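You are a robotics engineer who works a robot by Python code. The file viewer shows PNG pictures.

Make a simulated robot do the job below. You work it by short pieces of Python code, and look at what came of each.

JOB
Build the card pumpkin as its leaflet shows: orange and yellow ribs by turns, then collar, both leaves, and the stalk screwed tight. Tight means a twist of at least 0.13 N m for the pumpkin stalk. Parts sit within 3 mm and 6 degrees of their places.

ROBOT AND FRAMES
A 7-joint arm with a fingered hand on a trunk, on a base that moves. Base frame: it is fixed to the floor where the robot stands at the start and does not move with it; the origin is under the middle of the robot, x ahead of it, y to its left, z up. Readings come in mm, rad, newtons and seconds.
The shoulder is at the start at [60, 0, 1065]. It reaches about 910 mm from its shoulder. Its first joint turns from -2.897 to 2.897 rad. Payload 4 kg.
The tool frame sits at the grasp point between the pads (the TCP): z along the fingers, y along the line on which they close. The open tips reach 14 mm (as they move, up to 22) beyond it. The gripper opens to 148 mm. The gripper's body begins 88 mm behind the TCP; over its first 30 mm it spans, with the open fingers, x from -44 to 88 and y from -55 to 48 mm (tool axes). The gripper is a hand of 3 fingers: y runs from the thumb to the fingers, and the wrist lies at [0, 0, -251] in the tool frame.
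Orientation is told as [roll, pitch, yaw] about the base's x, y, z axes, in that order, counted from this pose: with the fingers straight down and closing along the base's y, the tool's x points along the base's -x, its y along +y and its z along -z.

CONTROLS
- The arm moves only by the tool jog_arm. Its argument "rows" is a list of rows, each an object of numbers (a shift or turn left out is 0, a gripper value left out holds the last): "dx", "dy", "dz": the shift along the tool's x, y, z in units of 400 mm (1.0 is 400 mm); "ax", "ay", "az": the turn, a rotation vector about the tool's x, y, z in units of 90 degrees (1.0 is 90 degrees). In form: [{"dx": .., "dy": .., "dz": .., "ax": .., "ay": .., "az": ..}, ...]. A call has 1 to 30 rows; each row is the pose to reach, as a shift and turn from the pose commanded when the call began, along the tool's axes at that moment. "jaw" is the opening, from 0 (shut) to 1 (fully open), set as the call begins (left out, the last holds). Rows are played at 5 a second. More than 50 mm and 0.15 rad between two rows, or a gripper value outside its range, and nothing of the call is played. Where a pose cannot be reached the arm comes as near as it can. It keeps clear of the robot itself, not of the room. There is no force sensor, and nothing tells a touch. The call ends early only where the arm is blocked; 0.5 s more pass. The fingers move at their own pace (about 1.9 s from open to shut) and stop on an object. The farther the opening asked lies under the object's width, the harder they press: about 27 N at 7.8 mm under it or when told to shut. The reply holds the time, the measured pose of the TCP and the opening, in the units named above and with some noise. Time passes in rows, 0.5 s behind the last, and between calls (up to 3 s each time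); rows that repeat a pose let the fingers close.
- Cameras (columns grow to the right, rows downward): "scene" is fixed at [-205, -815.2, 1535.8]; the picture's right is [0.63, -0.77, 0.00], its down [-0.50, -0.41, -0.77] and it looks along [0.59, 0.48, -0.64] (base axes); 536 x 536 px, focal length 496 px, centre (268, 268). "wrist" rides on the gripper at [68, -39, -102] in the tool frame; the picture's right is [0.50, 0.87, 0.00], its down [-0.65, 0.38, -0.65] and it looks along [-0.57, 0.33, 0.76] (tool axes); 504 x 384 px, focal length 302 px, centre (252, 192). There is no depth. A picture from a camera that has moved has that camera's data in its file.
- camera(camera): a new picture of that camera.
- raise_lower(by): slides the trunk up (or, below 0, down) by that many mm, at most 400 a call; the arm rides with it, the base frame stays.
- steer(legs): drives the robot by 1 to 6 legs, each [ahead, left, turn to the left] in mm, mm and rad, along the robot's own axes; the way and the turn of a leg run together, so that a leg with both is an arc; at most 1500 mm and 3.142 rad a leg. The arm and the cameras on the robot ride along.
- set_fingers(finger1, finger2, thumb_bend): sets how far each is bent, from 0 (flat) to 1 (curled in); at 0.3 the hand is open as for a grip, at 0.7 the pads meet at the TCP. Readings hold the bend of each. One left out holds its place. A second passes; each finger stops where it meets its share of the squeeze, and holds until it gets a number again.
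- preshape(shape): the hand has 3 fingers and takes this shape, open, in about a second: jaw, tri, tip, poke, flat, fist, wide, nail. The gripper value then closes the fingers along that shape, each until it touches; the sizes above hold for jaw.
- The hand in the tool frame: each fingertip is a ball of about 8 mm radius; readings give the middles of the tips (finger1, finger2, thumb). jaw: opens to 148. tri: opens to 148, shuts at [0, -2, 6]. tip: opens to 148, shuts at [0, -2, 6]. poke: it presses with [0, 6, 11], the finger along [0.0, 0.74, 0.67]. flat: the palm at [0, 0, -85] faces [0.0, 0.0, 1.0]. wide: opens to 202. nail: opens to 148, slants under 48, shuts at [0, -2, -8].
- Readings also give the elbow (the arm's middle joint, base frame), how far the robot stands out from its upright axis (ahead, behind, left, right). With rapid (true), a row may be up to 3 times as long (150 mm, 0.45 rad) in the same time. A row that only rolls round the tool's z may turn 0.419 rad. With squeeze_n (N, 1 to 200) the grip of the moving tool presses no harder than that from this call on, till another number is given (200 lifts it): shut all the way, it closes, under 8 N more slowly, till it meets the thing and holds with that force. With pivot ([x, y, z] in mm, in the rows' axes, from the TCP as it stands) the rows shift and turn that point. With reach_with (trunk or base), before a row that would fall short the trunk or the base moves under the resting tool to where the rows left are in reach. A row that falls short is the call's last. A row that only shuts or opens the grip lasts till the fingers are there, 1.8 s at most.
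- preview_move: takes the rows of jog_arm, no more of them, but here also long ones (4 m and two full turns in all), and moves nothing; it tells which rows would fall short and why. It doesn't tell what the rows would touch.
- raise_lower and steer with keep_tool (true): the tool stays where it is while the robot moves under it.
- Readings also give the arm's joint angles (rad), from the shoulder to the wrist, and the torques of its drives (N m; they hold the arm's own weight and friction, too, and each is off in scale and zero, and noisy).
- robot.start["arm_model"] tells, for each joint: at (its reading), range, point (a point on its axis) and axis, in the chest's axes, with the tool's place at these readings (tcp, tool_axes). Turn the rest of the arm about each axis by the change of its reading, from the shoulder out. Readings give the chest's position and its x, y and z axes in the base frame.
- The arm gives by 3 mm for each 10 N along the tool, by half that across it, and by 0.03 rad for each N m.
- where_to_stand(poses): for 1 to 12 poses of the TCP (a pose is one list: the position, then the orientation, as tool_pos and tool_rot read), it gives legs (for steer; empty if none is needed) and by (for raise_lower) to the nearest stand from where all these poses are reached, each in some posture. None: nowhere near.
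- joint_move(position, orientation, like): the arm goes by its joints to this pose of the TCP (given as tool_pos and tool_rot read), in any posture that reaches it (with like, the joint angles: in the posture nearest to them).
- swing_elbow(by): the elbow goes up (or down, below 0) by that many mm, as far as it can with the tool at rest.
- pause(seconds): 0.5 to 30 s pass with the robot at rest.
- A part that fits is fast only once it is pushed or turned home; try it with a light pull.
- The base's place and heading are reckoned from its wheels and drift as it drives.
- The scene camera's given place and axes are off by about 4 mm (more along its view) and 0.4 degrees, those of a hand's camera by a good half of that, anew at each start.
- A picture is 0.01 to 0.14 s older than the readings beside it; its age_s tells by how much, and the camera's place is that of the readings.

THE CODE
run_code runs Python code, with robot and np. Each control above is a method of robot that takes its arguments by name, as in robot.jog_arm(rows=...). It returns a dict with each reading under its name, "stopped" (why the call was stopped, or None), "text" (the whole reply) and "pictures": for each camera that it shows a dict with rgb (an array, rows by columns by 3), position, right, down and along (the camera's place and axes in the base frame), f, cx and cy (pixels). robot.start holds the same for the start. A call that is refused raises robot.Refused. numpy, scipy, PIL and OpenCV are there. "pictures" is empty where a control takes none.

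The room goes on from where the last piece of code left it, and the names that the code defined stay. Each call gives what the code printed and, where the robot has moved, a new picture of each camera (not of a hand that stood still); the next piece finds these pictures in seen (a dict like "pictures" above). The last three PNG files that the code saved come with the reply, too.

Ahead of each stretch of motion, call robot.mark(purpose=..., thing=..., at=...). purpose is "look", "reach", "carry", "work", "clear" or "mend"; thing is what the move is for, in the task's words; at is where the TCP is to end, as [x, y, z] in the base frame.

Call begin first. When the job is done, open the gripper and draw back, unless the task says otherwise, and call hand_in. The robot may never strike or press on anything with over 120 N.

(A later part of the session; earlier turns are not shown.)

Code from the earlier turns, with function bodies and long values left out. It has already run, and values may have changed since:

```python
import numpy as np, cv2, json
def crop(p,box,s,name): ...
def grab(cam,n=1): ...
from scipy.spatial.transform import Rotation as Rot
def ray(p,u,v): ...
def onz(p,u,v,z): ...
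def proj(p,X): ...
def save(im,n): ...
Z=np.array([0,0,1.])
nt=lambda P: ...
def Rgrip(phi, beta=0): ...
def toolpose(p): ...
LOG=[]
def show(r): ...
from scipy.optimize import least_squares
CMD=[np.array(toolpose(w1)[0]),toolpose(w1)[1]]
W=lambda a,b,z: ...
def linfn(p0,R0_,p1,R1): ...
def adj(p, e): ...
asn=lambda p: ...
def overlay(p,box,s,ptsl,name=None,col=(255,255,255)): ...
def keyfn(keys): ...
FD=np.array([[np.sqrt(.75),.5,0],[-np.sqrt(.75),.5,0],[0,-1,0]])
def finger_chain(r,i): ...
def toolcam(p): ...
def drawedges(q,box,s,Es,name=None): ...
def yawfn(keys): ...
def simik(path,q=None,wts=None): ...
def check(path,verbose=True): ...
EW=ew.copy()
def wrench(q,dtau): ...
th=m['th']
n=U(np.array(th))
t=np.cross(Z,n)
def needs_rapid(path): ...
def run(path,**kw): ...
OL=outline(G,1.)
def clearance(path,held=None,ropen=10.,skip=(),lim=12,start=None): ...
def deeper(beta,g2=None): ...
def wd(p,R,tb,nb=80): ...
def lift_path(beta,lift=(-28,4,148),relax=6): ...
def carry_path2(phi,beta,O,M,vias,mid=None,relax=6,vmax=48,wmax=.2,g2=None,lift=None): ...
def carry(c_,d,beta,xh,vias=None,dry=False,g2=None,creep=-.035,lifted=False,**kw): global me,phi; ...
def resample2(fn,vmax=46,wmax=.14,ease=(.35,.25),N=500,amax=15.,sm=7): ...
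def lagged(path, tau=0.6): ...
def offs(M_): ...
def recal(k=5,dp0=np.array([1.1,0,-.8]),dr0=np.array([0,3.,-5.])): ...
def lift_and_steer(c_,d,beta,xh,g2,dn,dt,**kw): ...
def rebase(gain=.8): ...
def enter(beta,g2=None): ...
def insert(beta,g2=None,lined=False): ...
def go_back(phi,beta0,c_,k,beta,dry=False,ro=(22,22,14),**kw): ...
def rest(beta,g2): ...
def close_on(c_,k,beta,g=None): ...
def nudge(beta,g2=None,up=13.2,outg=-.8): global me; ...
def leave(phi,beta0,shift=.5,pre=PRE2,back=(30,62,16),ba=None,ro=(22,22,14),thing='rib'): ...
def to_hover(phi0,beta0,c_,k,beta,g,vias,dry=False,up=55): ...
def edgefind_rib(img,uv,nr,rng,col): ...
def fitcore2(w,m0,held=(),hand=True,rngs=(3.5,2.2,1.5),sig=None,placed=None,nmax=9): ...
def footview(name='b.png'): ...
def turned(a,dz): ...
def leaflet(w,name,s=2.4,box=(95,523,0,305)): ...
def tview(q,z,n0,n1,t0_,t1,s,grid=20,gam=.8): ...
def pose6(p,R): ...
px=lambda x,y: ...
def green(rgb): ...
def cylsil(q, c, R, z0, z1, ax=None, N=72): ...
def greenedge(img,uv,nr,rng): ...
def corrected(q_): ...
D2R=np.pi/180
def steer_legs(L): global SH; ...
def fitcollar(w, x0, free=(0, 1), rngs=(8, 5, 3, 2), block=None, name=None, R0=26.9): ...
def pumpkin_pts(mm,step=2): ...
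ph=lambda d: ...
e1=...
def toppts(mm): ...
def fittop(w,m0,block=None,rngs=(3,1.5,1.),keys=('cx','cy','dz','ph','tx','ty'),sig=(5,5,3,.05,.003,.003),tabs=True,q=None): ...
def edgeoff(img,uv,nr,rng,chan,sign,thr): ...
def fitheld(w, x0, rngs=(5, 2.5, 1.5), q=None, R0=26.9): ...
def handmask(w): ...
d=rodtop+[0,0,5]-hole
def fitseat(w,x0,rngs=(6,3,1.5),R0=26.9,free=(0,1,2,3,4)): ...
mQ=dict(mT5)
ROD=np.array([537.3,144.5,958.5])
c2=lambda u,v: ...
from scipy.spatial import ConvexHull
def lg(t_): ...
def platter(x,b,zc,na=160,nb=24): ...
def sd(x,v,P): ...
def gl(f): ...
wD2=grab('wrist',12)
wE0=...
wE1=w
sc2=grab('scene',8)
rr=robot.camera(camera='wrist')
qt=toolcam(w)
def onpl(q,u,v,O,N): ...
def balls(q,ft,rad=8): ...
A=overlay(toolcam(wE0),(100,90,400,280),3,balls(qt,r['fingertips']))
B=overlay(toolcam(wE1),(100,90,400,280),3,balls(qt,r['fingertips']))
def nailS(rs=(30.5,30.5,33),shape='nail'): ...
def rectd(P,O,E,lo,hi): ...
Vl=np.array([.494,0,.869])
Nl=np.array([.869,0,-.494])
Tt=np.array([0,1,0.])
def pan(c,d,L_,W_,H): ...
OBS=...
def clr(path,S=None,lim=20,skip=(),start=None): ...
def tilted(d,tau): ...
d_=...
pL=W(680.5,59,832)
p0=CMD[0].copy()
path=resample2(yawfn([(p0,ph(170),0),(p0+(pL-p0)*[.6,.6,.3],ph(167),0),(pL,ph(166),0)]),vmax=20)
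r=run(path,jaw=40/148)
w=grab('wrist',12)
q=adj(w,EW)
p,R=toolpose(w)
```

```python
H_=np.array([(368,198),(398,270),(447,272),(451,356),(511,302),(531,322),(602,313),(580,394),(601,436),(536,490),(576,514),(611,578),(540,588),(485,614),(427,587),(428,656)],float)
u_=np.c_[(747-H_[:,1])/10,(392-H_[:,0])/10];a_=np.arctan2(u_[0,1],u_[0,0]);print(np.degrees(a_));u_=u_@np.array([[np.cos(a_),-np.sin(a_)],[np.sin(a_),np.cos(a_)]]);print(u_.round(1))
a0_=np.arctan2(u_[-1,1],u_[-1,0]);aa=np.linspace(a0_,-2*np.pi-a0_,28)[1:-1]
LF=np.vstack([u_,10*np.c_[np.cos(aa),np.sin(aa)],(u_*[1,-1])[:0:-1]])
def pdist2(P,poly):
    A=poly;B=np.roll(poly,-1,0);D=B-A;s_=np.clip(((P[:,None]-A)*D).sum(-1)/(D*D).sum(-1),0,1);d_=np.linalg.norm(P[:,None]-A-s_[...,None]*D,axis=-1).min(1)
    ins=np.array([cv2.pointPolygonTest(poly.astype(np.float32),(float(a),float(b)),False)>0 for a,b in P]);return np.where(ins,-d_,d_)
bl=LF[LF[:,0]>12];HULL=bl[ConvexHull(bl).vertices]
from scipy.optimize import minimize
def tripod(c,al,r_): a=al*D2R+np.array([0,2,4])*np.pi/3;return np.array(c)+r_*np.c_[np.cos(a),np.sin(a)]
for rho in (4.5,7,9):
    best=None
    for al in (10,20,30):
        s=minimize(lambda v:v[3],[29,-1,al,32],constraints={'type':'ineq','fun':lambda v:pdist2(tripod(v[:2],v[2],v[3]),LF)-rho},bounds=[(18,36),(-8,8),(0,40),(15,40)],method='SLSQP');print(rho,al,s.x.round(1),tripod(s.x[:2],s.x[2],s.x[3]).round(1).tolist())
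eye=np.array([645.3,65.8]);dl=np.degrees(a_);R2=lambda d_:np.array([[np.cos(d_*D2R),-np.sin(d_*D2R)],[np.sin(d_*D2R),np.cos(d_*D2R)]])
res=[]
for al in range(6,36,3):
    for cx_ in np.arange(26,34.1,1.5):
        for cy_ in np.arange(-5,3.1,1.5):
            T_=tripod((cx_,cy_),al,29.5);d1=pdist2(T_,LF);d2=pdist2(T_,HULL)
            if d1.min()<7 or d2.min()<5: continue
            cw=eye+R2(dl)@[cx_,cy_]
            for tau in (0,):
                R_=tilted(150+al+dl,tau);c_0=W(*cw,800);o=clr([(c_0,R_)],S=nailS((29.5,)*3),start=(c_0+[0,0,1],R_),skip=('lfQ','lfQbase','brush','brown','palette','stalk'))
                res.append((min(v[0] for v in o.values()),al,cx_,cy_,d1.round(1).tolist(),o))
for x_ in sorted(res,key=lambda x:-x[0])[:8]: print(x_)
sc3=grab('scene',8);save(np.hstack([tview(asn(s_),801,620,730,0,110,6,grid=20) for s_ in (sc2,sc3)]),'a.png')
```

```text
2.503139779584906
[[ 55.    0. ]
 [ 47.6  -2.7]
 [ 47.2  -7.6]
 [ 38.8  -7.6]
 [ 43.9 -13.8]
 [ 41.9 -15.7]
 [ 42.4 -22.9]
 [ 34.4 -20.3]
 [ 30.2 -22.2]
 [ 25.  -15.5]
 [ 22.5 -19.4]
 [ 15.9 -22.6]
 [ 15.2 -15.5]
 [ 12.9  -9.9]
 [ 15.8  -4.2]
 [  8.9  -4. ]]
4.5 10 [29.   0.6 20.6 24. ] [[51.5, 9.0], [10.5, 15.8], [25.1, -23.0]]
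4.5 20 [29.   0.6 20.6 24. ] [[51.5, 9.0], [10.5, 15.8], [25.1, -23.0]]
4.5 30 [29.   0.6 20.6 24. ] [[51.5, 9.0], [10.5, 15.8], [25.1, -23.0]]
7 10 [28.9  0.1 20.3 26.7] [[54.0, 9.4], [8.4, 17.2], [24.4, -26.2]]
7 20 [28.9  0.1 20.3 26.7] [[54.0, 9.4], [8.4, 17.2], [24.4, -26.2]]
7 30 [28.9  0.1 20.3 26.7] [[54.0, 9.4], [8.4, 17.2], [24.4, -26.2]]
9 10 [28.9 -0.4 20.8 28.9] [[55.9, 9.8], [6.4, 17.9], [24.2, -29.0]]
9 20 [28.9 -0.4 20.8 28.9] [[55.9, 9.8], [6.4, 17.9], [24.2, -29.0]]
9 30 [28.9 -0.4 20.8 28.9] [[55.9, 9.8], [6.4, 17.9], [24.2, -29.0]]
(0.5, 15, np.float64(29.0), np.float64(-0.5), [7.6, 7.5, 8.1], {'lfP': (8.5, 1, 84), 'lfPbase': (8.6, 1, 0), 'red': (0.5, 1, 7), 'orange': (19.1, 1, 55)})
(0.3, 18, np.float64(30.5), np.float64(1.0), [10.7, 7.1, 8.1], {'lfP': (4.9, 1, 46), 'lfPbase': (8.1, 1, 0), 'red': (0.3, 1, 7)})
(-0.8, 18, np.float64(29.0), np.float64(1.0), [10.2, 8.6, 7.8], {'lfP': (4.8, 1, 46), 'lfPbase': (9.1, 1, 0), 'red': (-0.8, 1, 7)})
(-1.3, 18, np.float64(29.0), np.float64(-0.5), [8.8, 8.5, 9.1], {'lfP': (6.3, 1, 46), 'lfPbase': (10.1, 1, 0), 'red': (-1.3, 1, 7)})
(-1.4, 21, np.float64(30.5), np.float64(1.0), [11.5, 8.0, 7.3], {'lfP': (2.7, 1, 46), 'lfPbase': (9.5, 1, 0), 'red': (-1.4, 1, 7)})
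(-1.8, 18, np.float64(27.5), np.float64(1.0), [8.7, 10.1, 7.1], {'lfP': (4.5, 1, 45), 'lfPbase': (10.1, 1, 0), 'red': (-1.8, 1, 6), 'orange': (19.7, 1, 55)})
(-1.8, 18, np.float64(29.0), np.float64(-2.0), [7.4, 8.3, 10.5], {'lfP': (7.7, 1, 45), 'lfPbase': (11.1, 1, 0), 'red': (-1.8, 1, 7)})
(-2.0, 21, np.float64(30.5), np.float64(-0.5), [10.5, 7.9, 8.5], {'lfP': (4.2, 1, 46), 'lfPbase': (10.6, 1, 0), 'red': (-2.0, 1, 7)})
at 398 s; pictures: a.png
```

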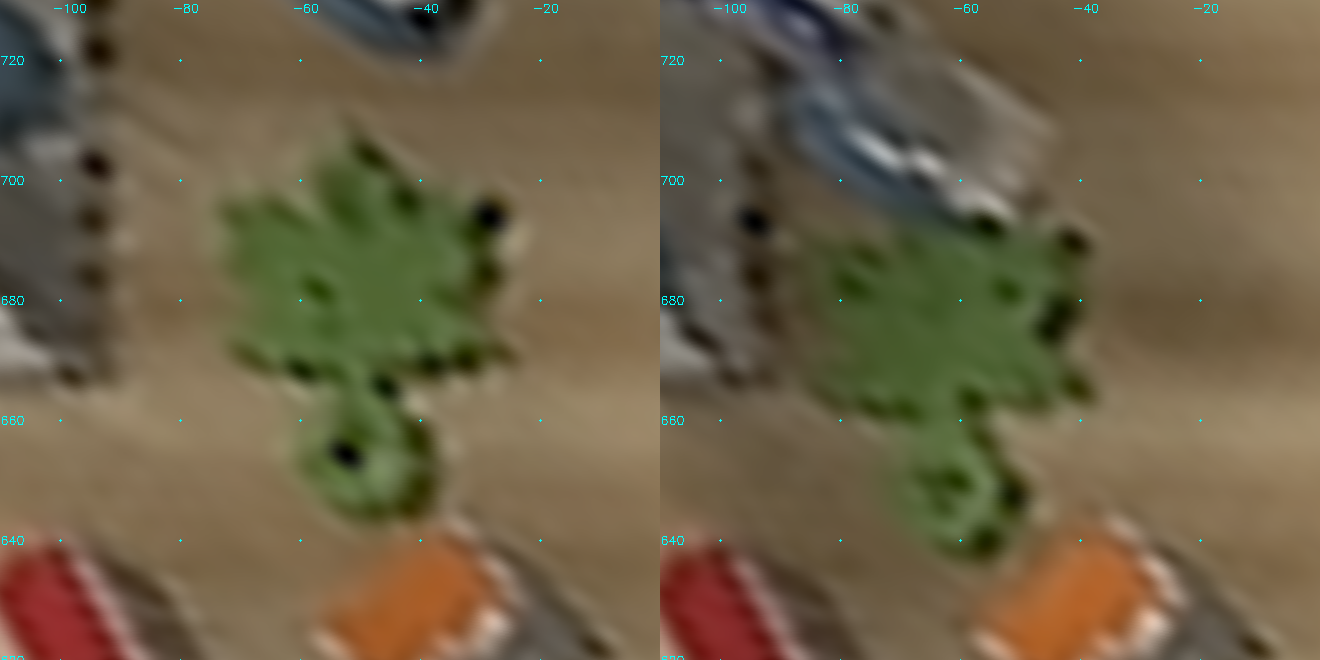

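```python
def leaf3(x,P2,h=0.):
    # x: eye (3), rotation vector tilt x,y ; yaw
    M=Rot.from_rotvec([x[3],x[4],0]).as_matrix()@Rot.from_rotvec([0,0,x[5]]).as_matrix();return x[:3]+np.c_[P2,np.full(len(P2),h)]@M.T
def leafsamples():
    P=[];N=[]
    for a,b in zip(LF,np.roll(LF,-1,0)):
        L_=np.linalg.norm(b-a);d=(b-a)/L_
        for s_ in (np.arange(1.2,L_-1.1,1.2) if L_>3 else [L_/2]): P.append(a+d*s_ if L_>3 else (a+b)/2/np.linalg.norm((a+b)/2)*10);N.append([-d[1],d[0]])
    aa=np.linspace(0,2*np.pi,24,endpoint=False);u=np.c_[np.cos(aa),np.sin(aa)];P=np.array(P);N=np.array(N)
    if pdist2(P[:1]+N[:1]*.3,LF)[0]<0: N=-N
    return np.vstack([P,3.4*u]),np.vstack([N,-u])
LP,LN=leafsamples();LT=1.3
def fitleaf(w,x0,free=(0,1,5),rngs=(8,4,2),q=None,edge='green',sig=None):
    q=adj(w,EW) if q is None else q;x=np.array(x0,float);free=list(free)
    for rng in rngs:
        X=leaf3(x,LP);Nw=leaf3(x,LP+LN)-X;near=((q['position']-X)*Nw).sum(1)>0;hh=np.where(near,-LT,0)
        pts=lambda x,ok:leaf3(x,LP[ok])+hh[ok,None]*(leaf3(x,LP[:1],1)-leaf3(x,LP[:1]))
        al=np.ones(len(LP),bool);uv=proj(q,pts(x,al));tg=proj(q,leaf3(x,LP+.1*LN[:,::-1]*[1,-1]))-proj(q,X);nr=tg[:,::-1]*[1,-1]/np.linalg.norm(tg,axis=1)[:,None];nr*=np.sign(((proj(q,X+.1*Nw)-proj(q,X))*nr).sum(1))[:,None]
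        off=greenedge(q['rgb'],uv,nr,rng);ok=np.isfinite(off);E=dict(uv=(uv+nr*off[:,None])[ok],nr=nr[ok])
        def f(v):
            y=x.copy();y[free]=v;return ((proj(q,pts(y,ok))-E['uv'])*E['nr']).sum(1)
        s=least_squares(f,x[free],loss='cauchy',f_scale=.5 if rng<3 else 2.5,x_scale=np.array([1,1,1,.03,.03,.03])[free]);x[free]=s.x
    print('leaf',nt(x[:3]).round(2),'tilt',np.degrees(x[3:5]).round(1),'d',round(np.degrees(x[5]-th),1),ok.sum(),np.median(np.abs(s.fun)).round(2));return x,(E,s.fun)
w=grab('wrist',8);p,R=toolpose(w)
xl,Dl=fitleaf(w,np.r_[W(645.3,65.8,801.4),0,0,th+2.5*D2R]);xl1,_=fitleaf(wE1,np.r_[W(650,59.2,801.4),0,0,th+1.5*D2R],free=(0,1,2,5))
cw=leaf3(xl,np.array([[29.5,0.]]))[0];dl=np.degrees(xl[5]-th);off_=(p-CMD[0])*[1,1,0]
tg=np.r_[cw[:2],804]-off_;Rg=Rgrip(ph(150+17+dl));print(nt(tg),clr([(tg+off_-[0,0,4],Rg)],S=nailS((29.5,)*3)))
p0=CMD[0].copy();path=resample2(keyfn([(p0,CMD[1]),(np.r_[tg[:2]*.85+p0[:2]*.15,820],Rg),(tg,Rg)]),vmax=15)
r=run(path,jaw=43.2/148);print(r['text']);w=grab('wrist',12);wE3=w;q=adj(w,EW);p,R=toolpose(w);print(nt(p),p-CMD[0])
xl,Dl=fitleaf(w,xl,free=(0,1,2,5));ftw=p+np.array(r['fingertips'])@R.T;Ml=Rot.from_rotvec([0,0,xl[5]]).as_matrix();fl=(ftw-xl[:3])@Ml;print(fl.round(1),pdist2(fl[:,:2],LF),((p-xl[:3])@Ml).round(1))
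drawedges(w,(100,40,420,280),3,[Dl],'a.png')
```

```text
leaf [645.25  65.91 801.4 ] tilt [0. 0.] d 2.3 149 0.35
leaf [649.75  58.89 802.63] tilt [0. 0.] d 1.6 138 0.32
[675.22  66.42 804.  ] {'lfP': (6.7, 1, 46), 'lfPbase': (8.8, 1, 0), 'red': (-0.1, 1, 7)}
time_s: 399.6
tool_pos: [659.6, -162.3, 804.3]
tool_rot: [-0.004, 0.002, -0.525]
width: 41.4
shape: nail
bend: [0.63, 0.63, 0.51]
fingertips: [[25.0, 14.6, -9.0], [-25.2, 14.4, -8.0], [-0.4, -30.1, -7.6]]
joint angles: [-0.155, 1.178, 0.075, 1.075, -0.094, 0.895, -1.14]
joint torques: [0.22, -19.17, 0.85, -5.2, 0.02, 0.15, -0.02]
elbow: [389.1, -129.1, 1230.9]
joints allow a turn about the tool's z of: [4.712, -2.094]
trunk travel left (down, up): [-570.0, 20.0]
robot x, y, heading: [6.7, -55.8, -0.34]
stands out: [725.0, 312.0, 307.0, 313.0]
chest position: [9.8, -54.0, 1135.3]
chest axes: [[0.9434, -0.3318, -0.0001], [0.3318, 0.9434, -0.0001], [0.0001, 0.0001, 1.0]]
[675.64  67.92 804.12] [0.9  1.27 0.12]
leaf [646.79  66.63 803.49] tilt [0. 0.] d 2.3 158 0.42
[[  7.7  19.9   9.6]
 [ 56.7   8.6   8.6]
 [ 22.6 -29.3   8.3]] [7.88 8.65 8.94] [28.9  0.1  0.6]
at 400 s; pictures: scene, wrist, a.png
```

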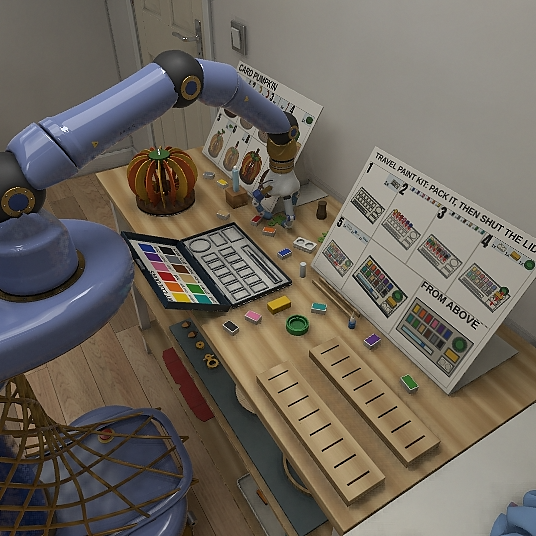

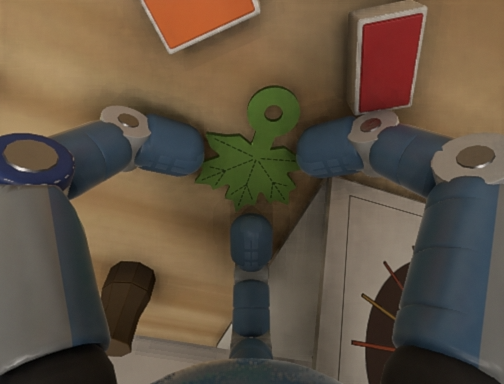

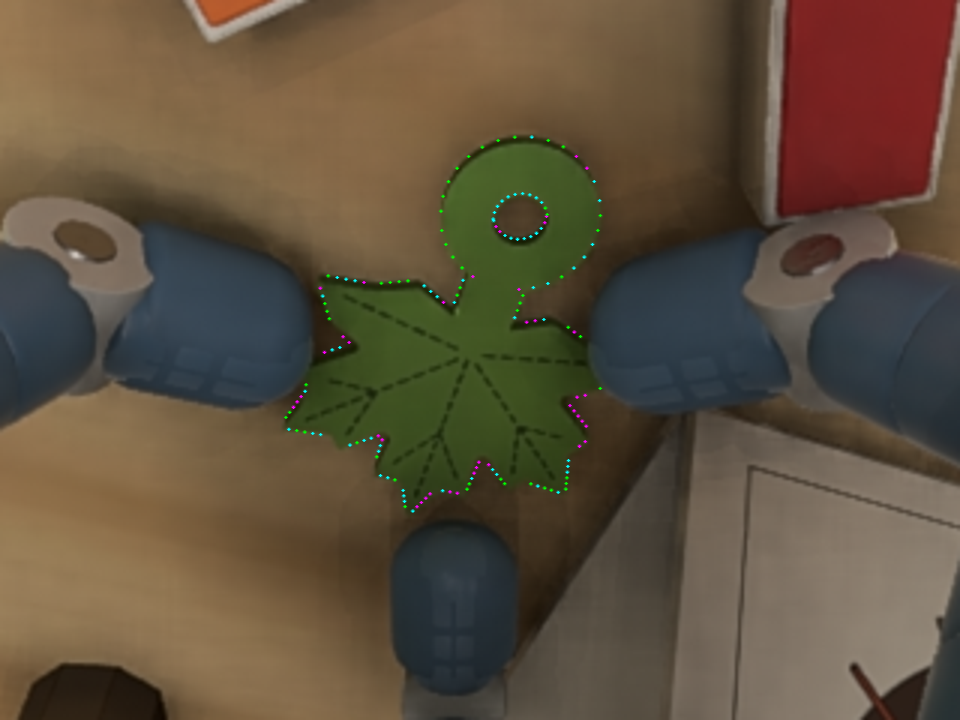

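```python
for l in LOG[-8:]: print(l['time_s'],l['joint torques'])
tq0=np.array(LOG[-1]['joint torques']);p0=CMD[0].copy()
r=run([(p0+[0,0,-2.5],CMD[1]),(p0+[0,0,-4.5],CMD[1])]);print(r['tool_pos'],r['fingertips'],r['joint torques'],r['stopped'],wrench(r['joint angles'],np.array(r['joint torques'])-tq0))
w=grab('wrist',12);wE4=w;p,R=toolpose(w);print(nt(p),p-CMD[0])
xl,Dl=fitleaf(w,xl,free=(0,1,2,5));print(((p-xl[:3])@Ml).round(2))
crop(w,(100,40,420,280),3,'a.png')
```

```text
390.1 [0.36, -12.26, 0.07, -4.46, 0.01, 0.08, 0.0]
391.7 [0.17, -13.56, 0.0, -5.0, -0.06, 0.0, 0.02]
391.7 [0.17, -13.56, 0.0, -5.0, -0.06, 0.0, 0.02]
393.5 [0.28, -12.92, 0.5, -4.89, 0.02, 0.01, -0.04]
394.4 [0.51, -12.83, 0.37, -5.03, 0.01, 0.08, 0.0]
396.8 [0.53, -19.68, 0.54, -5.12, -0.07, 0.05, -0.03]
398.2 [0.32, -20.08, 0.68, -5.06, 0.03, -0.03, -0.01]
399.6 [0.22, -19.17, 0.85, -5.2, 0.02, 0.15, -0.02]
[658.3, -163.0, 798.9] [[25.0, 14.6, -9.0], [-25.2, 14.4, -8.0], [-0.4, -30.1, -7.6]] [0.67, -18.81, 0.76, -4.32, 0.03, 0.01, 0.0] None [-0.2   0.3   1.24]
[674.39  68.76 799.75] [0.01 2.48 0.25]
leaf [645.09  67.06 803.22] tilt [0. 0.] d 2.3 152 0.41
[29.35  0.5  -3.47]
at 400 s; pictures: scene, wrist, a.png
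```

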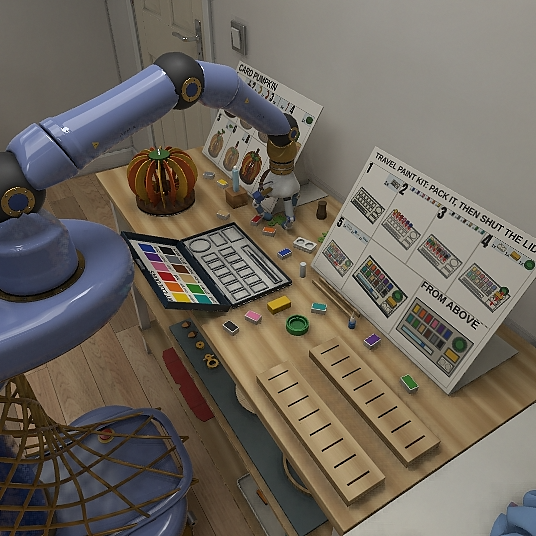

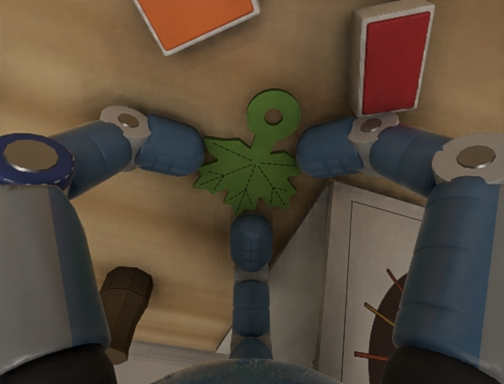

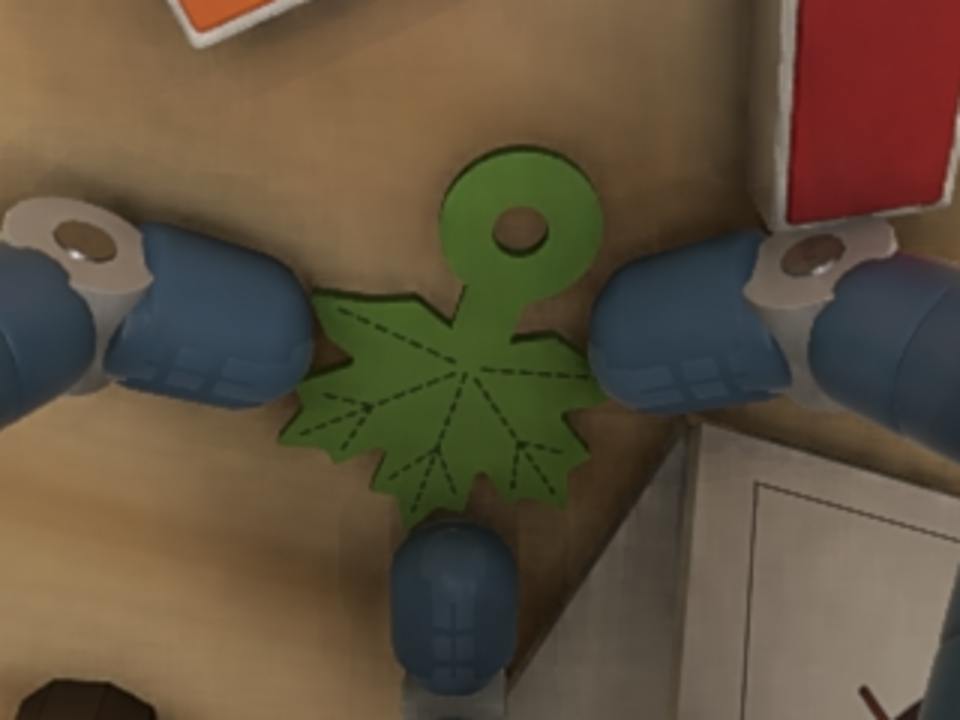

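```python
p0=CMD[0].copy()
r=run([(p0+[0,0,-1.2],CMD[1])]);print(r['tool_pos'],r['fingertips'],r['joint torques'],r['stopped'],wrench(r['joint angles'],np.array(r['joint torques'])-tq0))
w=grab('wrist',6);p,R=toolpose(w);xl,Dl=fitleaf(w,xl,free=(0,1,2,5));print(((p-xl[:3])@Ml).round(2))
r=robot.jog_arm(rows=[{}],jaw=0,squeeze_n=5);show(r);print(r['fingertips'],r['joint torques'],wrench(r['joint angles'],np.array(r['joint torques'])-tq0))
w=grab('wrist',12);wE5=w;p,R=toolpose(w);xl,Dl=fitleaf(w,xl,free=(0,1,2,3,4,5));print(((p-xl[:3])@Ml).round(2))
crop(w,(150,70,350,250),5,'a.png')
```

```text
[658.3, -163.0, 798.7] [[25.0, 14.6, -9.0], [-25.8, 15.0, -9.0], [-0.4, -30.1, -7.6]] [0.5, -17.56, 0.72, -4.21, 0.04, 0.04, 0.01] None [-0.27  0.2   3.07]
leaf [645.15  67.04 803.13] tilt [0. 0.] d 2.2 157 0.39
[29.31  0.49 -3.68]
t 401.5 stopped None pos [658.6, -162.5, 799.4] rot [-0.003, 0.0, -0.525] w 34.5 q [-0.155, 1.187, 0.077, 1.068, -0.094, 0.89, -1.14] chest [9.5, -53.8, 1135.3]
[[22.0, 12.2, -8.1], [-22.7, 13.2, -7.4], [0.0, -25.0, -8.3]] [0.75, -17.4, 0.11, -3.93, -0.16, 0.17, 0.0] [0.34 0.96 3.14]
leaf [645.83  71.67 802.42] tilt [-0.5 -0.6] d -2.3 124 0.28
[28.62 -3.53 -2.16]
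at 402 s; pictures: scene, wrist, a.png
```

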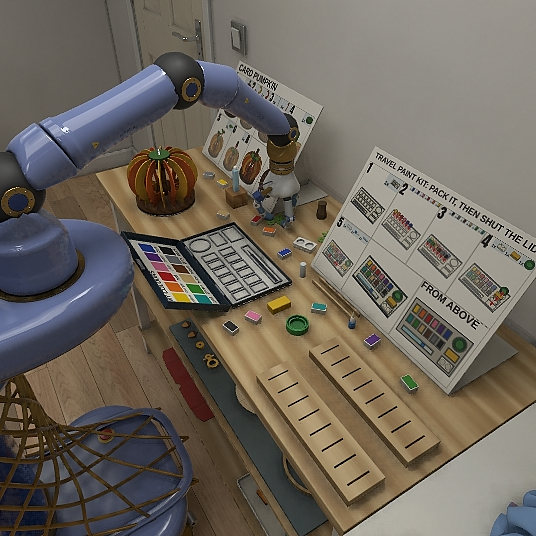

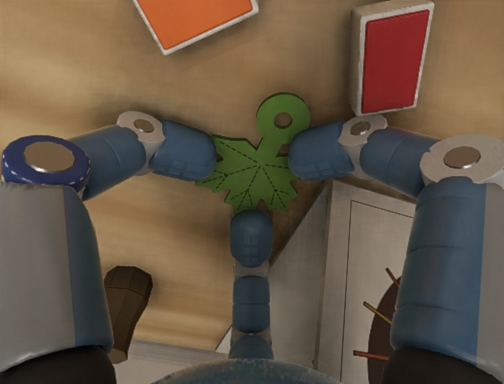

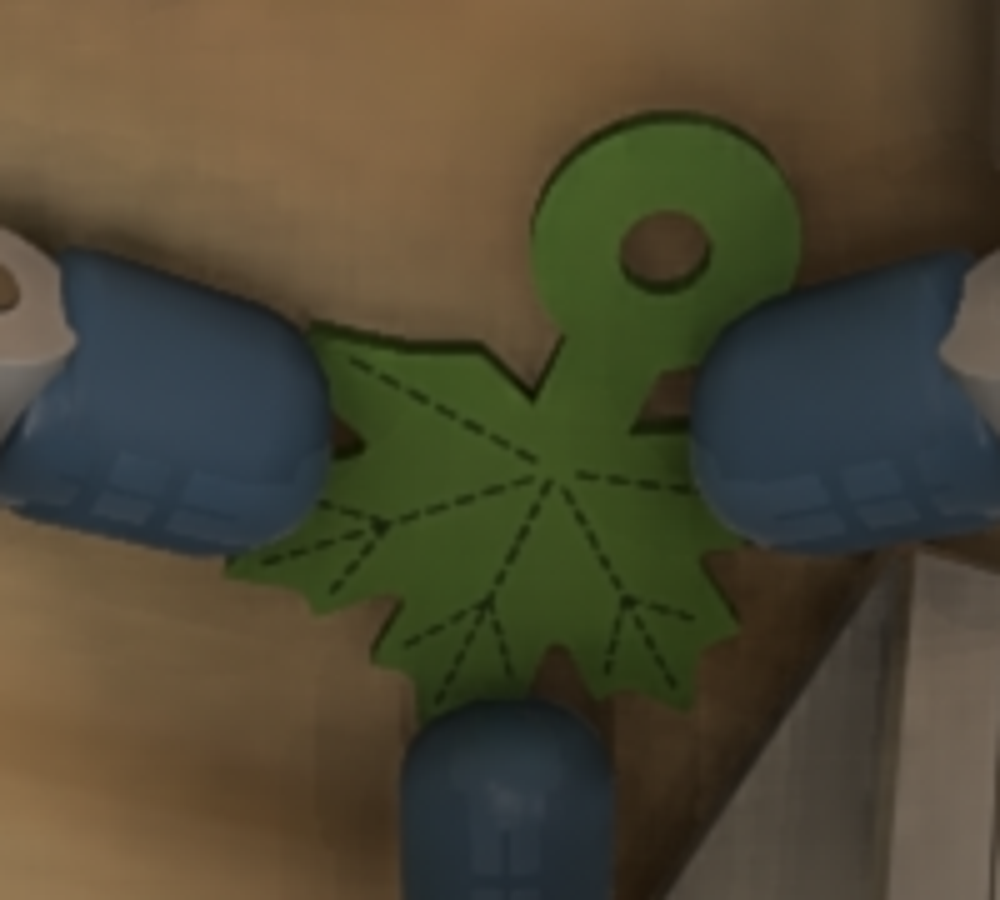

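```python
robot.mark(purpose='carry',thing='first leaf',at=[float(x) for x in ROD+[0,0,-14]])
qt=toolcam(wE5);p,R=toolpose(wE5)
p0=CMD[0].copy();path=[(p0+[0,0,z],CMD[1]) for z in (5,13,21,29)];print(clr(path))
r=run(path);show(r);print(r['fingertips']);w=grab('wrist',12);wE6=w;p1,R1=toolpose(w)
x0=xl.copy();x0[:3]+=p1-p;xl6,Dl=fitleaf(w,x0,free=(0,1,2,3,4,5));print(((p1-xl6[:3])@Ml).round(2))
crop(w,(150,70,350,250),5,'a.png')
```

```text
{'lfP': (4.4, 4, 43), 'lfPbase': (8.9, 1, 0), 'red': (-0.5, 1, 7)}
t 402.7 stopped None pos [659.7, -162.0, 826.4] rot [-0.004, 0.002, -0.525] w 35.1 q [-0.154, 1.133, 0.08, 1.093, -0.094, 0.923, -1.138] chest [9.7, -53.9, 1135.2]
[[21.0, 11.8, -7.9], [-22.2, 11.8, -8.1], [0.0, -25.0, -8.3]]
leaf [645.93  71.   829.18] tilt [-0.2  0.5] d -3.4 124 0.36
[28.57 -3.02 -3.32]
at 403 s; pictures: scene, wrist, a.png
```

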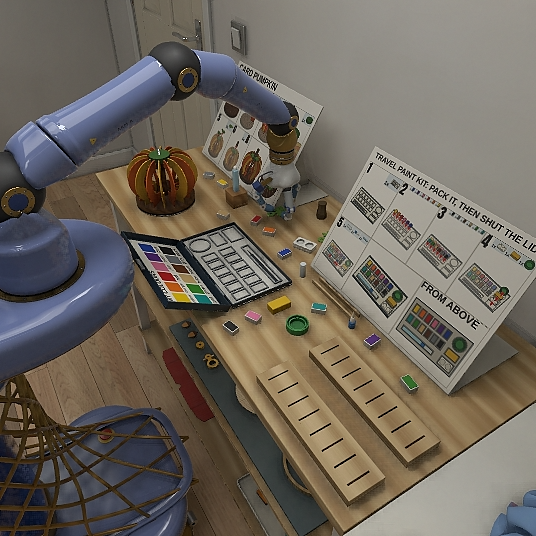

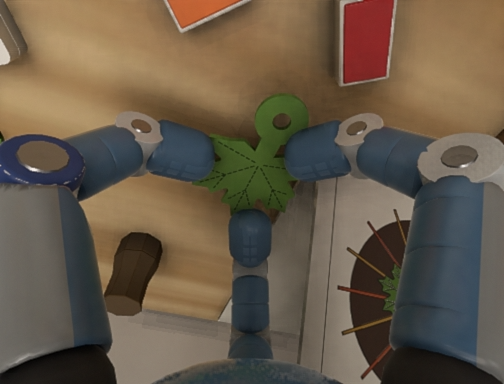

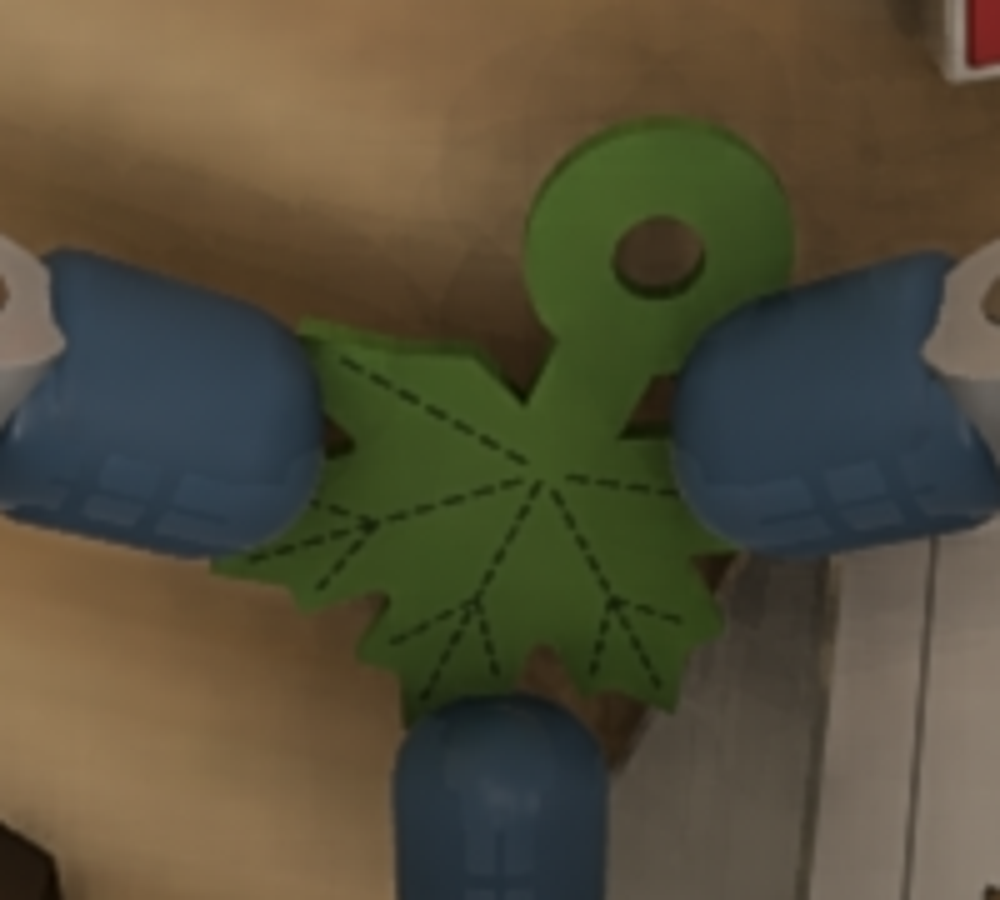

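```python
LT=1.9
def refine_leaf(views,it=2):
    # free symmetric outline; views: (picture, z of leaf top in the tool frame)
    global LF,LP,LN
    pass
for nm,ww in (('E3',wE3),('E4',wE4)):
    p,R=toolpose(ww);x_,_=fitleaf(ww,np.r_[W(645.3,66.5,802),0,0,th+2.3*D2R],free=(0,1,2,5));print(nm,'top above TCP',x_[2]-p[2])
k_=1+((x_[2]-p[2])-2.1)/(102-2.1);print('scale',k_);LF0=LF.copy();LP0=LP.copy();LP=LP0*k_;LF=LF0*k_
p,R=toolpose(wE4);x_,_=fitleaf(wE4,x_,free=(0,1,2,5));print(x_[2]-p[2])
p1,R1=toolpose(wE6);xl6,Dl=fitleaf(wE6,xl6,free=(0,1,2,3,4,5));eyeT=R1.T@(xl6[:3]-p1);print('eye in tool',eyeT)
dphi=np.degrees(np.arctan2(R1[1,0],R1[0,0])-xl6[5])%360;print('phi - d',dphi)
phiT=123.1+dphi;RT=Rgrip(ph(phiT));RODn=W(457.5,314.5,958.5);top=RODn+[0,0,36]-RT@eyeT
p0=CMD[0].copy();phi0=np.degrees(np.arctan2(CMD[1][1,0],CMD[1][0,0])-th)%360
keys=[(p0,ph(phi0),0),(p0+W(-22,-8,35),ph(phi0),0),(W(600,75,935),ph(phi0+14),0),(W(515,190,1000),ph(phi0+72),0),(top+W(8,-30,6),ph(phiT-10),0),(top,ph(phiT),0)]
path=resample2(yawfn(keys),vmax=44,wmax=.146);check(path);print(clr(lagged(path)),clearance(lagged(path),ropen=25),needs_rapid(path));print(simik(path)[:,6].round(2))
drawedges(wE6,(150,70,350,250),5,[Dl],'a.png')
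```

```text
leaf [647.1   66.75 803.22] tilt [0. 0.] d 2.4 158 0.3
E3 top above TCP -0.8966049989883231
leaf [645.42  67.2  802.94] tilt [0. 0.] d 2.3 154 0.29
E4 top above TCP 3.1926993563331507
scale 1.0109379314948264
leaf [645.92  67.46 801.83] tilt [0. 0.] d 2.3 154 0.3
2.0795614896177312
leaf [646.49  71.32 828.49] tilt [-0.2  1.1] d -3.4 124 0.26
eye in tool [28.03 -3.   -2.61]
phi - d 172.8843435614489
20 rows: every row is in reach | sim end [-0.4   0.73  0.65  1.49 -0.47  1.08 -2.44]
Traceback (most recent call last):
  File "code218", line 15, in <module>
    path=resample2(yawfn(keys),vmax=44,wmax=.146);check(path);print(clr(lagged(path)),clearance(lagged(path),ropen=25),needs_rapid(path));print(simik(path)[:,6].round(2))
                                                                                      ~~~~~~~~~^^^^^^^^^^^^^^^^^^^^^^^
  File "code85", line 28, in clearance
    for k,v in obst(np.c_[p+S[:,:3]@R.T,S[:,3]],skip).items():
               ~~~~^^^^^^^^^^^^^^^^^^^^^^^^^^^^^^^^^^
  File "code44", line 7, in pdist
    q=(S[:,:3]-O)@M;return np.hypot(np.maximum(np.abs(q[:,1])-1.2,0),np.maximum(d2(q[:,[0,2]]),0)+np.maximum(np.hypot(q[:,0]-50,q[:,2]-60)-105,0))-S[:,3]
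                                                                                ~~^^^^^^^^^^^^
TypeError: 'numpy.ndarray' object is not callable
at 403 s; pictures: scene, wrist
```

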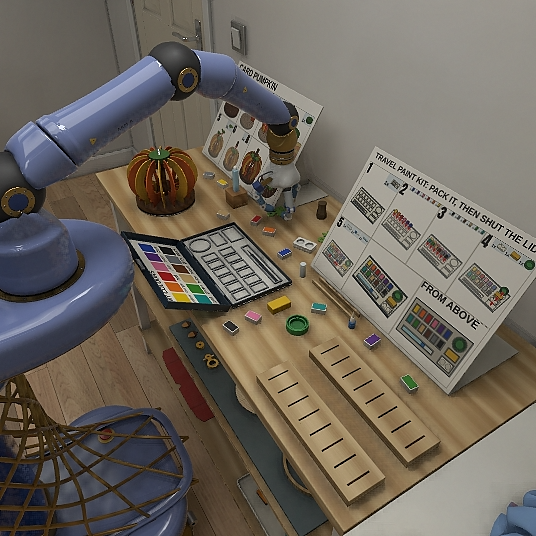

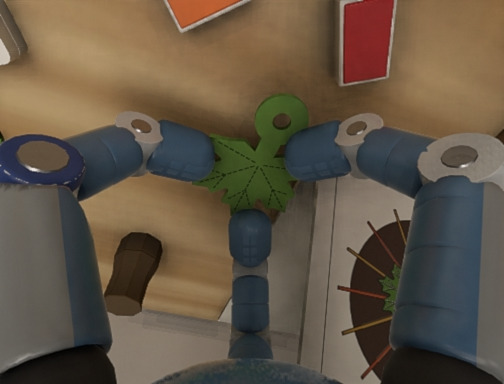

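```python
from scipy.ndimage import distance_transform_edt,map_coordinates
_g=np.zeros((1400,1400),np.uint8);cv2.fillPoly(_g,[np.round((OL+[120,110])*4).astype(np.int32)],1);_D=(distance_transform_edt(1-_g)-distance_transform_edt(_g))/4
def d2(P): return map_coordinates(_D,[(P[:,1]+110)*4,(P[:,0]+120)*4],order=1,mode='nearest')
print(d2(np.array([[39,128.3],[100,60],[80,60]])))
print(clr(lagged(path)),clearance(lagged(path),ropen=25),needs_rapid(path));print(simik(path)[:,6].round(2))
drawedges(wE6,(150,70,350,250),5,[Dl],'a.png')
```

```text
[ 10.05   9.25 -11.  ]
clearances {'hand-table': (-35.6, 1), 'hand-lfP': (-0.3, 1)}
{'lfP': (3.9, 2, 40)} {('hand', 'table'): (-35.6, 1), ('hand', 'lfP'): (-0.3, 1)} False
[-1.14 -1.14 -1.19 -1.27 -1.35 -1.44 -1.53 -1.62 -1.71 -1.79 -1.87 -1.95 -2.03 -2.1  -2.17 -2.25 -2.32 -2.38 -2.42 -2.44]
at 403 s; pictures: a.png
```

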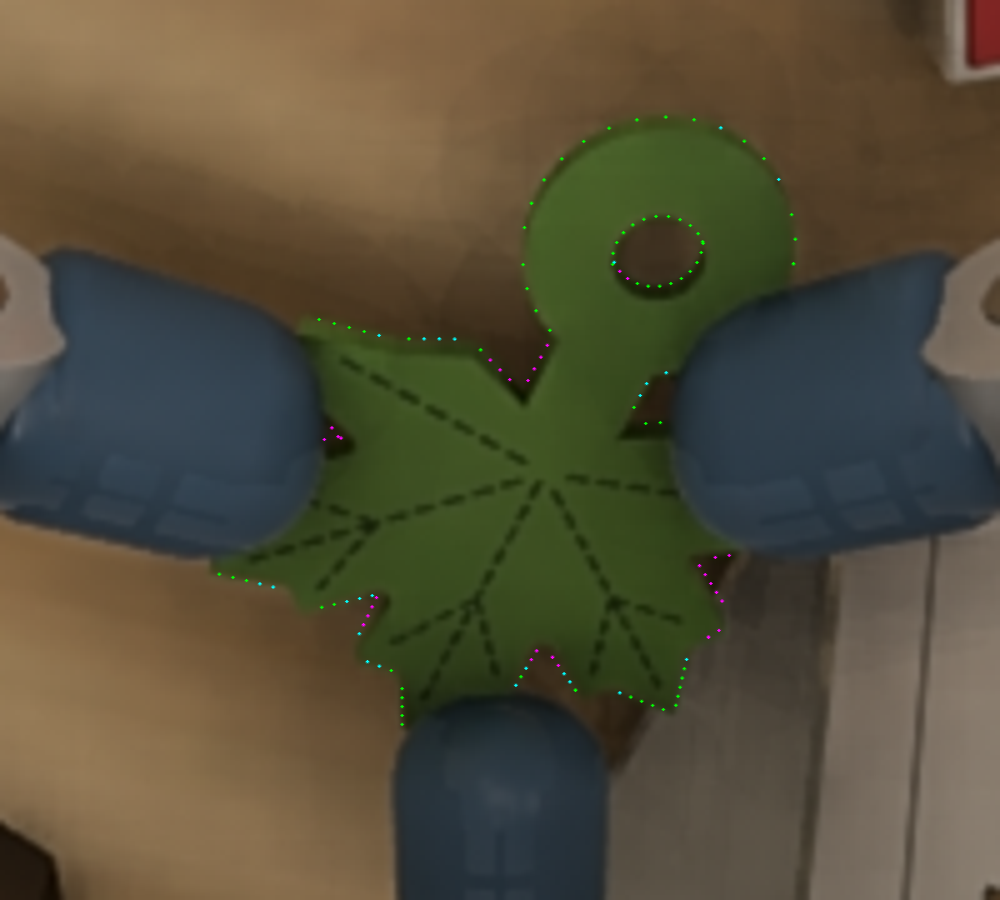

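```python
keys=[(p0,ph(phi0),0),(p0+W(-14,-18,28),ph(phi0),0),(W(600,62,930),ph(phi0+14),0),(W(515,185,1000),ph(phi0+72),0),(top+W(8,-30,6),ph(phiT-10),0),(top,ph(phiT),0)]
path=resample2(yawfn(keys),vmax=44,wmax=.146);ok=check(path);o=clr(lagged(path));print(o)
if ok and min([v[0] for v in o.values()]+[9])>4:
    r=run(path);show(r);w=grab('wrist',12);wF0=w;crop(w,(0,0,504,384),2,'a.png')
```

```text
20 rows: every row is in reach | sim end [-0.4   0.73  0.65  1.49 -0.48  1.08 -2.44]
{'lfP': (5.2, 1, 43)}
t 407.2 stopped None pos [531.0, 171.6, 991.2] rot [-0.004, -0.002, 1.683] w 34.5 q [-0.41, 0.731, 0.639, 1.485, -0.468, 1.077, -2.443] chest [9.7, -54.0, 1135.0]
at 407 s; pictures: scene, wrist, a.png
```

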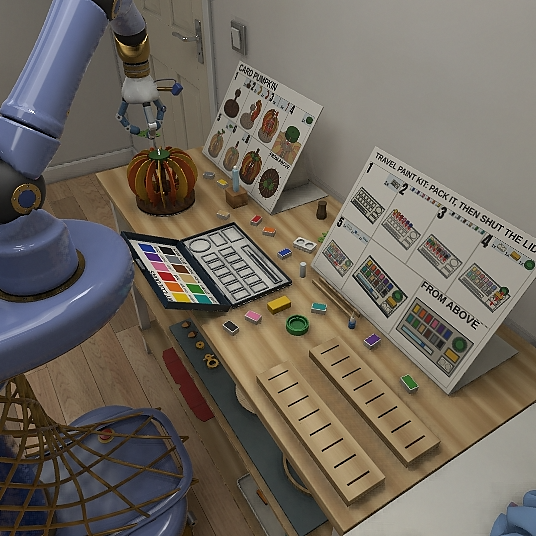

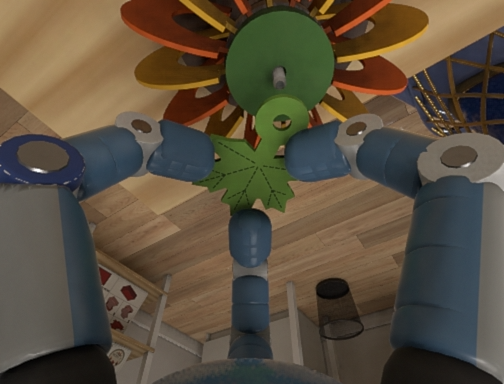

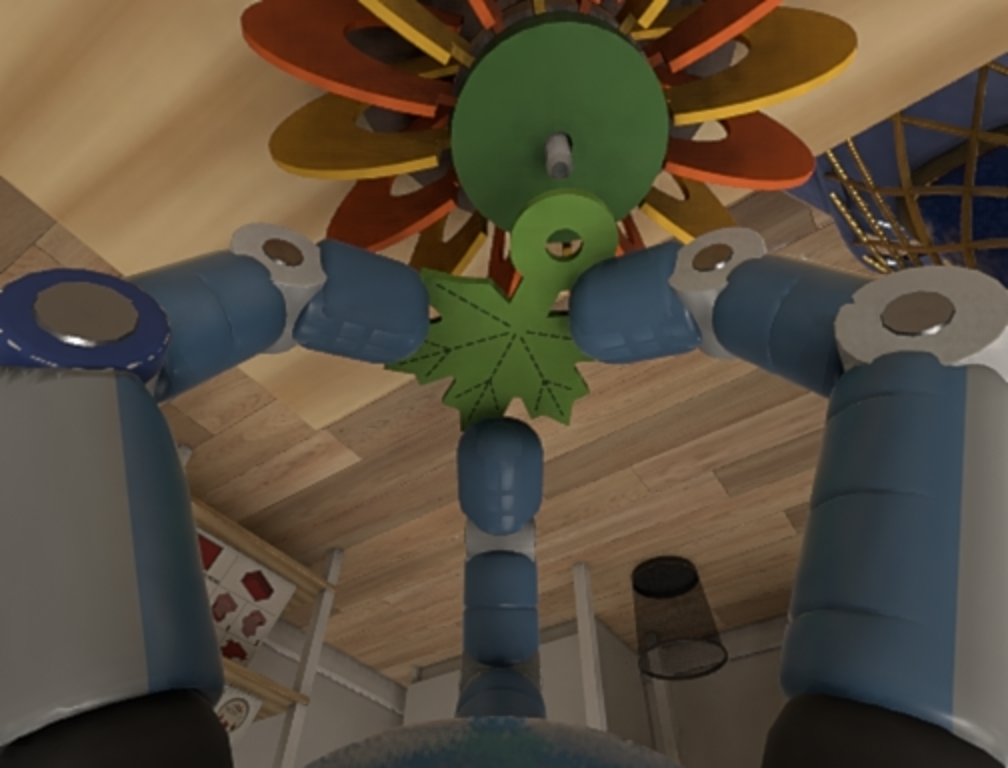

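```python
def held_to_world(w,eT,dph):
    p,R=toolpose(w);return np.r_[p+R@eT,0,0,np.arctan2(R[1,0],R[0,0])-dph*D2R]
q=adj(w,EW);p,R=toolpose(w)
xl,Dl=fitleaf(w,held_to_world(w,eyeT,dphi),free=(0,1,2,3,4,5),rngs=(4,2,1.5));print('eye tool',R.T@(xl[:3]-p))
xs,Ds=fitseat(w,[RODn[0],RODn[1],928.1,0,0],rngs=(12,8,4,2,1.5),free=(0,1,2))
mT,Dt=fittop(w,{**mQ,'cx':xs[0],'cy':xs[1],'dz':xs[2]-928.1,'tx':0,'ty':0},sig=(5,5,1,.05,.001,.001),tabs=False)
print('eye',xl[:3],'tool-cmd',p-CMD[0])
drawedges(w,(180,0,380,220),4,[Dl,Ds,Dt],'a.png')
aa=np.linspace(0,2*np.pi,30);c=np.array([mT['cx'],mT['cy'],mT['dz']])
overlay(q,(259,58,299,98),20,[c+np.c_[r_*np.cos(aa),r_*np.sin(aa),0*aa+z] for r_,z in ((3,942.2),(3,957.7),(2.2,958.5))],'b.png')
```

```text
leaf [455.54 315.83 992.14] tilt [ 0.1 -0.7] d -237.5 102 0.32
eye tool [26.76 -1.86 -0.37]
collar [534.52 141.85 929.6    0.     0.  ] 82 0.12
top {'cx': np.float64(535.3949), 'cy': np.float64(142.3511), 'dz': np.float64(0.611), 'ph': np.float64(3.5576), 'tx': np.float64(-0.0004), 'ty': np.float64(-0.0004)} n 94 med 0.17 sd [0.21 0.19 0.53 0.   0.   0.  ]
eye [535.15 144.51 992.14] tool-cmd [-0.15  0.79 -0.05]
at 407 s; pictures: a.png, b.png
```

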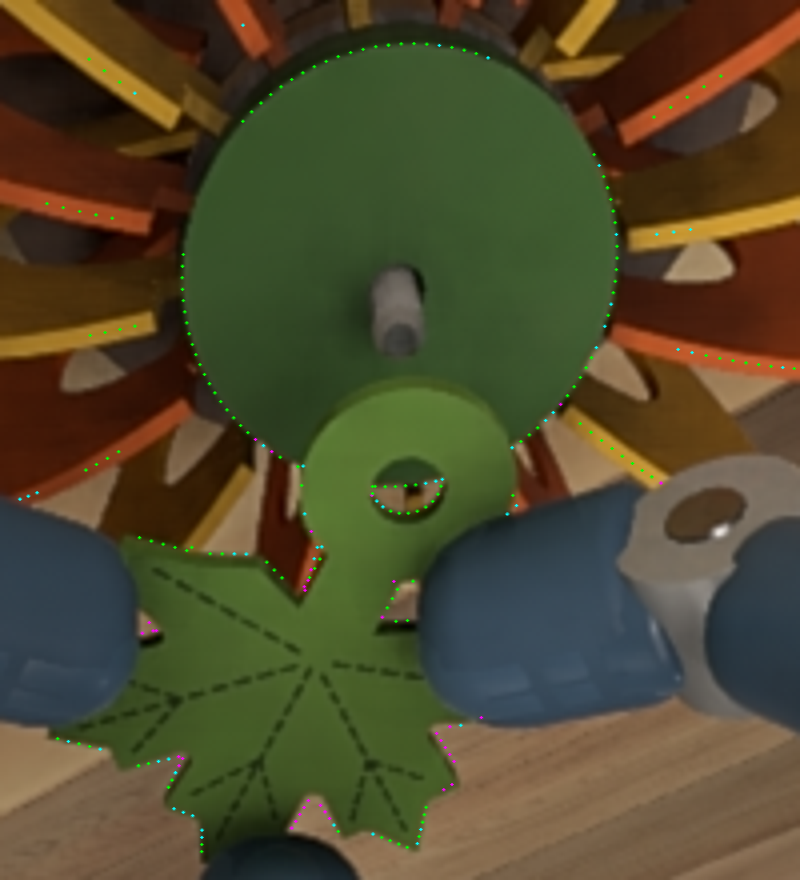

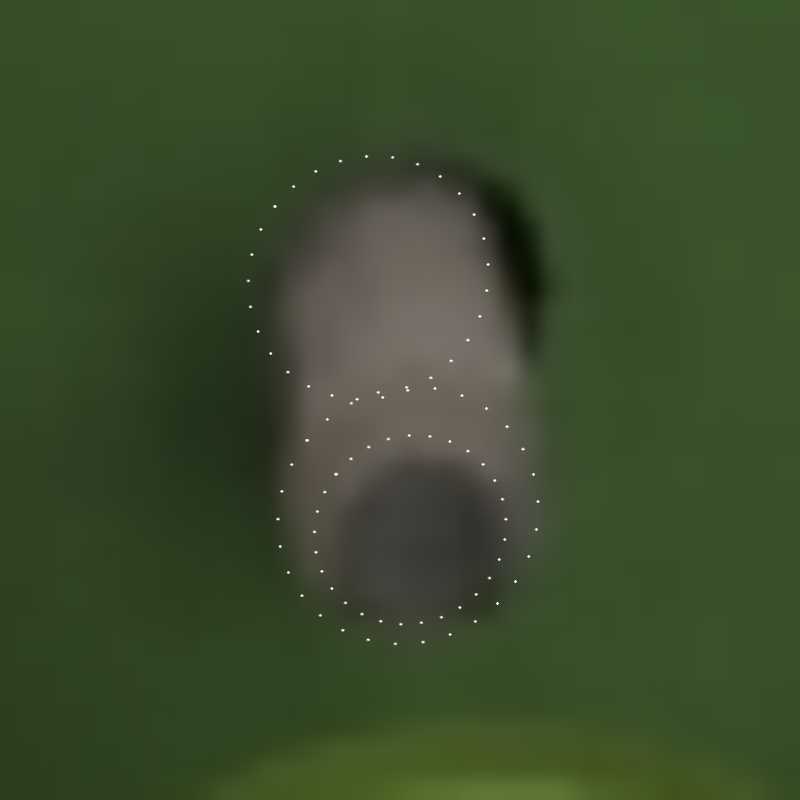

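```python
def leaf_shift(wa,wb,box=(232,135,285,195)):
    g=lambda w_:cv2.GaussianBlur(w_['rgb'][...,1].astype(np.float32),(0,0),.6)/cv2.GaussianBlur(w_['rgb'][...,1].astype(np.float32),(0,0),3)
    mk=np.zeros((384,504),np.uint8);qa=toolcam(wa);c=cv2.GaussianBlur(wa['rgb'],(0,0),1).astype(float);mk[(green(c)>.12)&(c[...,2]<.7*c[...,0])]=1;mk=cv2.erode(mk,np.ones((7,7),np.uint8));b=np.zeros_like(mk);b[box[1]:box[3],box[0]:box[2]]=1
    M=np.eye(2,3,dtype=np.float32);cc,M=cv2.findTransformECC(g(wa),g(wb),M,cv2.MOTION_EUCLIDEAN,(3,200,1e-6),mk*b,1);return cc,M
cc,Ms=leaf_shift(wE6,w);qt=toolcam(w);e0=proj(qt,eyeT);e1=Ms@np.r_[e0-.5,1]+.5;print(cc,e0,e1)
o_,d_=ray(qt,*e1);eyeT1=o_+d_*(-2.5-o_[2])/d_[2];eyeW=p+R@eyeT1
rt=onz(q,280.15,85.0,958.5+mT['dz']);rb=onz(q,278.25,72.75,942.2+mT['dz']);print(eyeT1,eyeW,rt,rb)
rod=np.r_[(rt[:2]*2+rb[:2]+[mT['cx'],mT['cy']])/4,rt[2]];d=rod+[0,0,1.9+2]-eyeW;print(d)
Rn=Rot.from_rotvec([0,0,.4*D2R]).as_matrix()@CMD[1];d=d+(CMD[1]-Rn)@eyeT1
path=resample2(keyfn([(CMD[0],CMD[1]),(CMD[0]+d*[.8,.8,.5],Rn),(CMD[0]+d,Rn)]),vmax=20,ease=(.35,.2))
r=run(path);show(r);w=grab('wrist',12);wF1=w;q=adj(w,EW);p,R=toolpose(w)
xs,Ds=fitseat(w,xs,rngs=(8,4,2,1.5),free=(0,1,2));mT1,Dt=fittop(w,mT,sig=(5,5,1,.05,.001,.001),tabs=False)
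cc,Ms=leaf_shift(wE6,w);e1=Ms@np.r_[e0-.5,1]+.5;o_,d_=ray(qt,*e1);eyeT1=o_+d_*(-2.5-o_[2])/d_[2];eyeW=p+R@eyeT1;print(cc,e1,eyeW,p-CMD[0])
drawedges(w,(180,30,380,220),4,[Ds,Dt],'a.png')
overlay(q,(257,92,307,142),18,[eyeW+np.c_[3.44*np.cos(aa),3.44*np.sin(aa),0*aa],np.r_[mT1['cx'],mT1['cy'],958.5+mT1['dz']]+np.c_[1.9*np.cos(aa),1.9*np.sin(aa),0*aa]],'b.png',col=[(255,255,255),(255,0,0)])
```

```text
Traceback (most recent call last):
  File "code222", line 5, in <module>
    cc,Ms=leaf_shift(wE6,w);qt=toolcam(w);e0=proj(qt,eyeT);e1=Ms@np.r_[e0-.5,1]+.5;print(cc,e0,e1)
          ~~~~~~~~~~^^^^^^^
  File "code222", line 4, in leaf_shift
    M=np.eye(2,3,dtype=np.float32);cc,M=cv2.findTransformECC(g(wa),g(wb),M,cv2.MOTION_EUCLIDEAN,(3,200,1e-6),mk*b,1);return cc,M
                                        ~~~~~~~~~~~~~~~~~~~~^^^^^^^^^^^^^^^^^^^^^^^^^^^^^^^^^^^^^^^^^^^^^^^^^^^^^^^^
cv2.error: OpenCV(4.12.0) /io/opencv/modules/video/src/ecc.cpp:589: error: (-7:Iterations do not converge) The algorithm stopped before its convergence. The correlation is going to be minimized. Images may be uncorrelated or non-overlapped in function 'findTransformECC'
at 407 s; pictures: none, as the robot has not moved
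```

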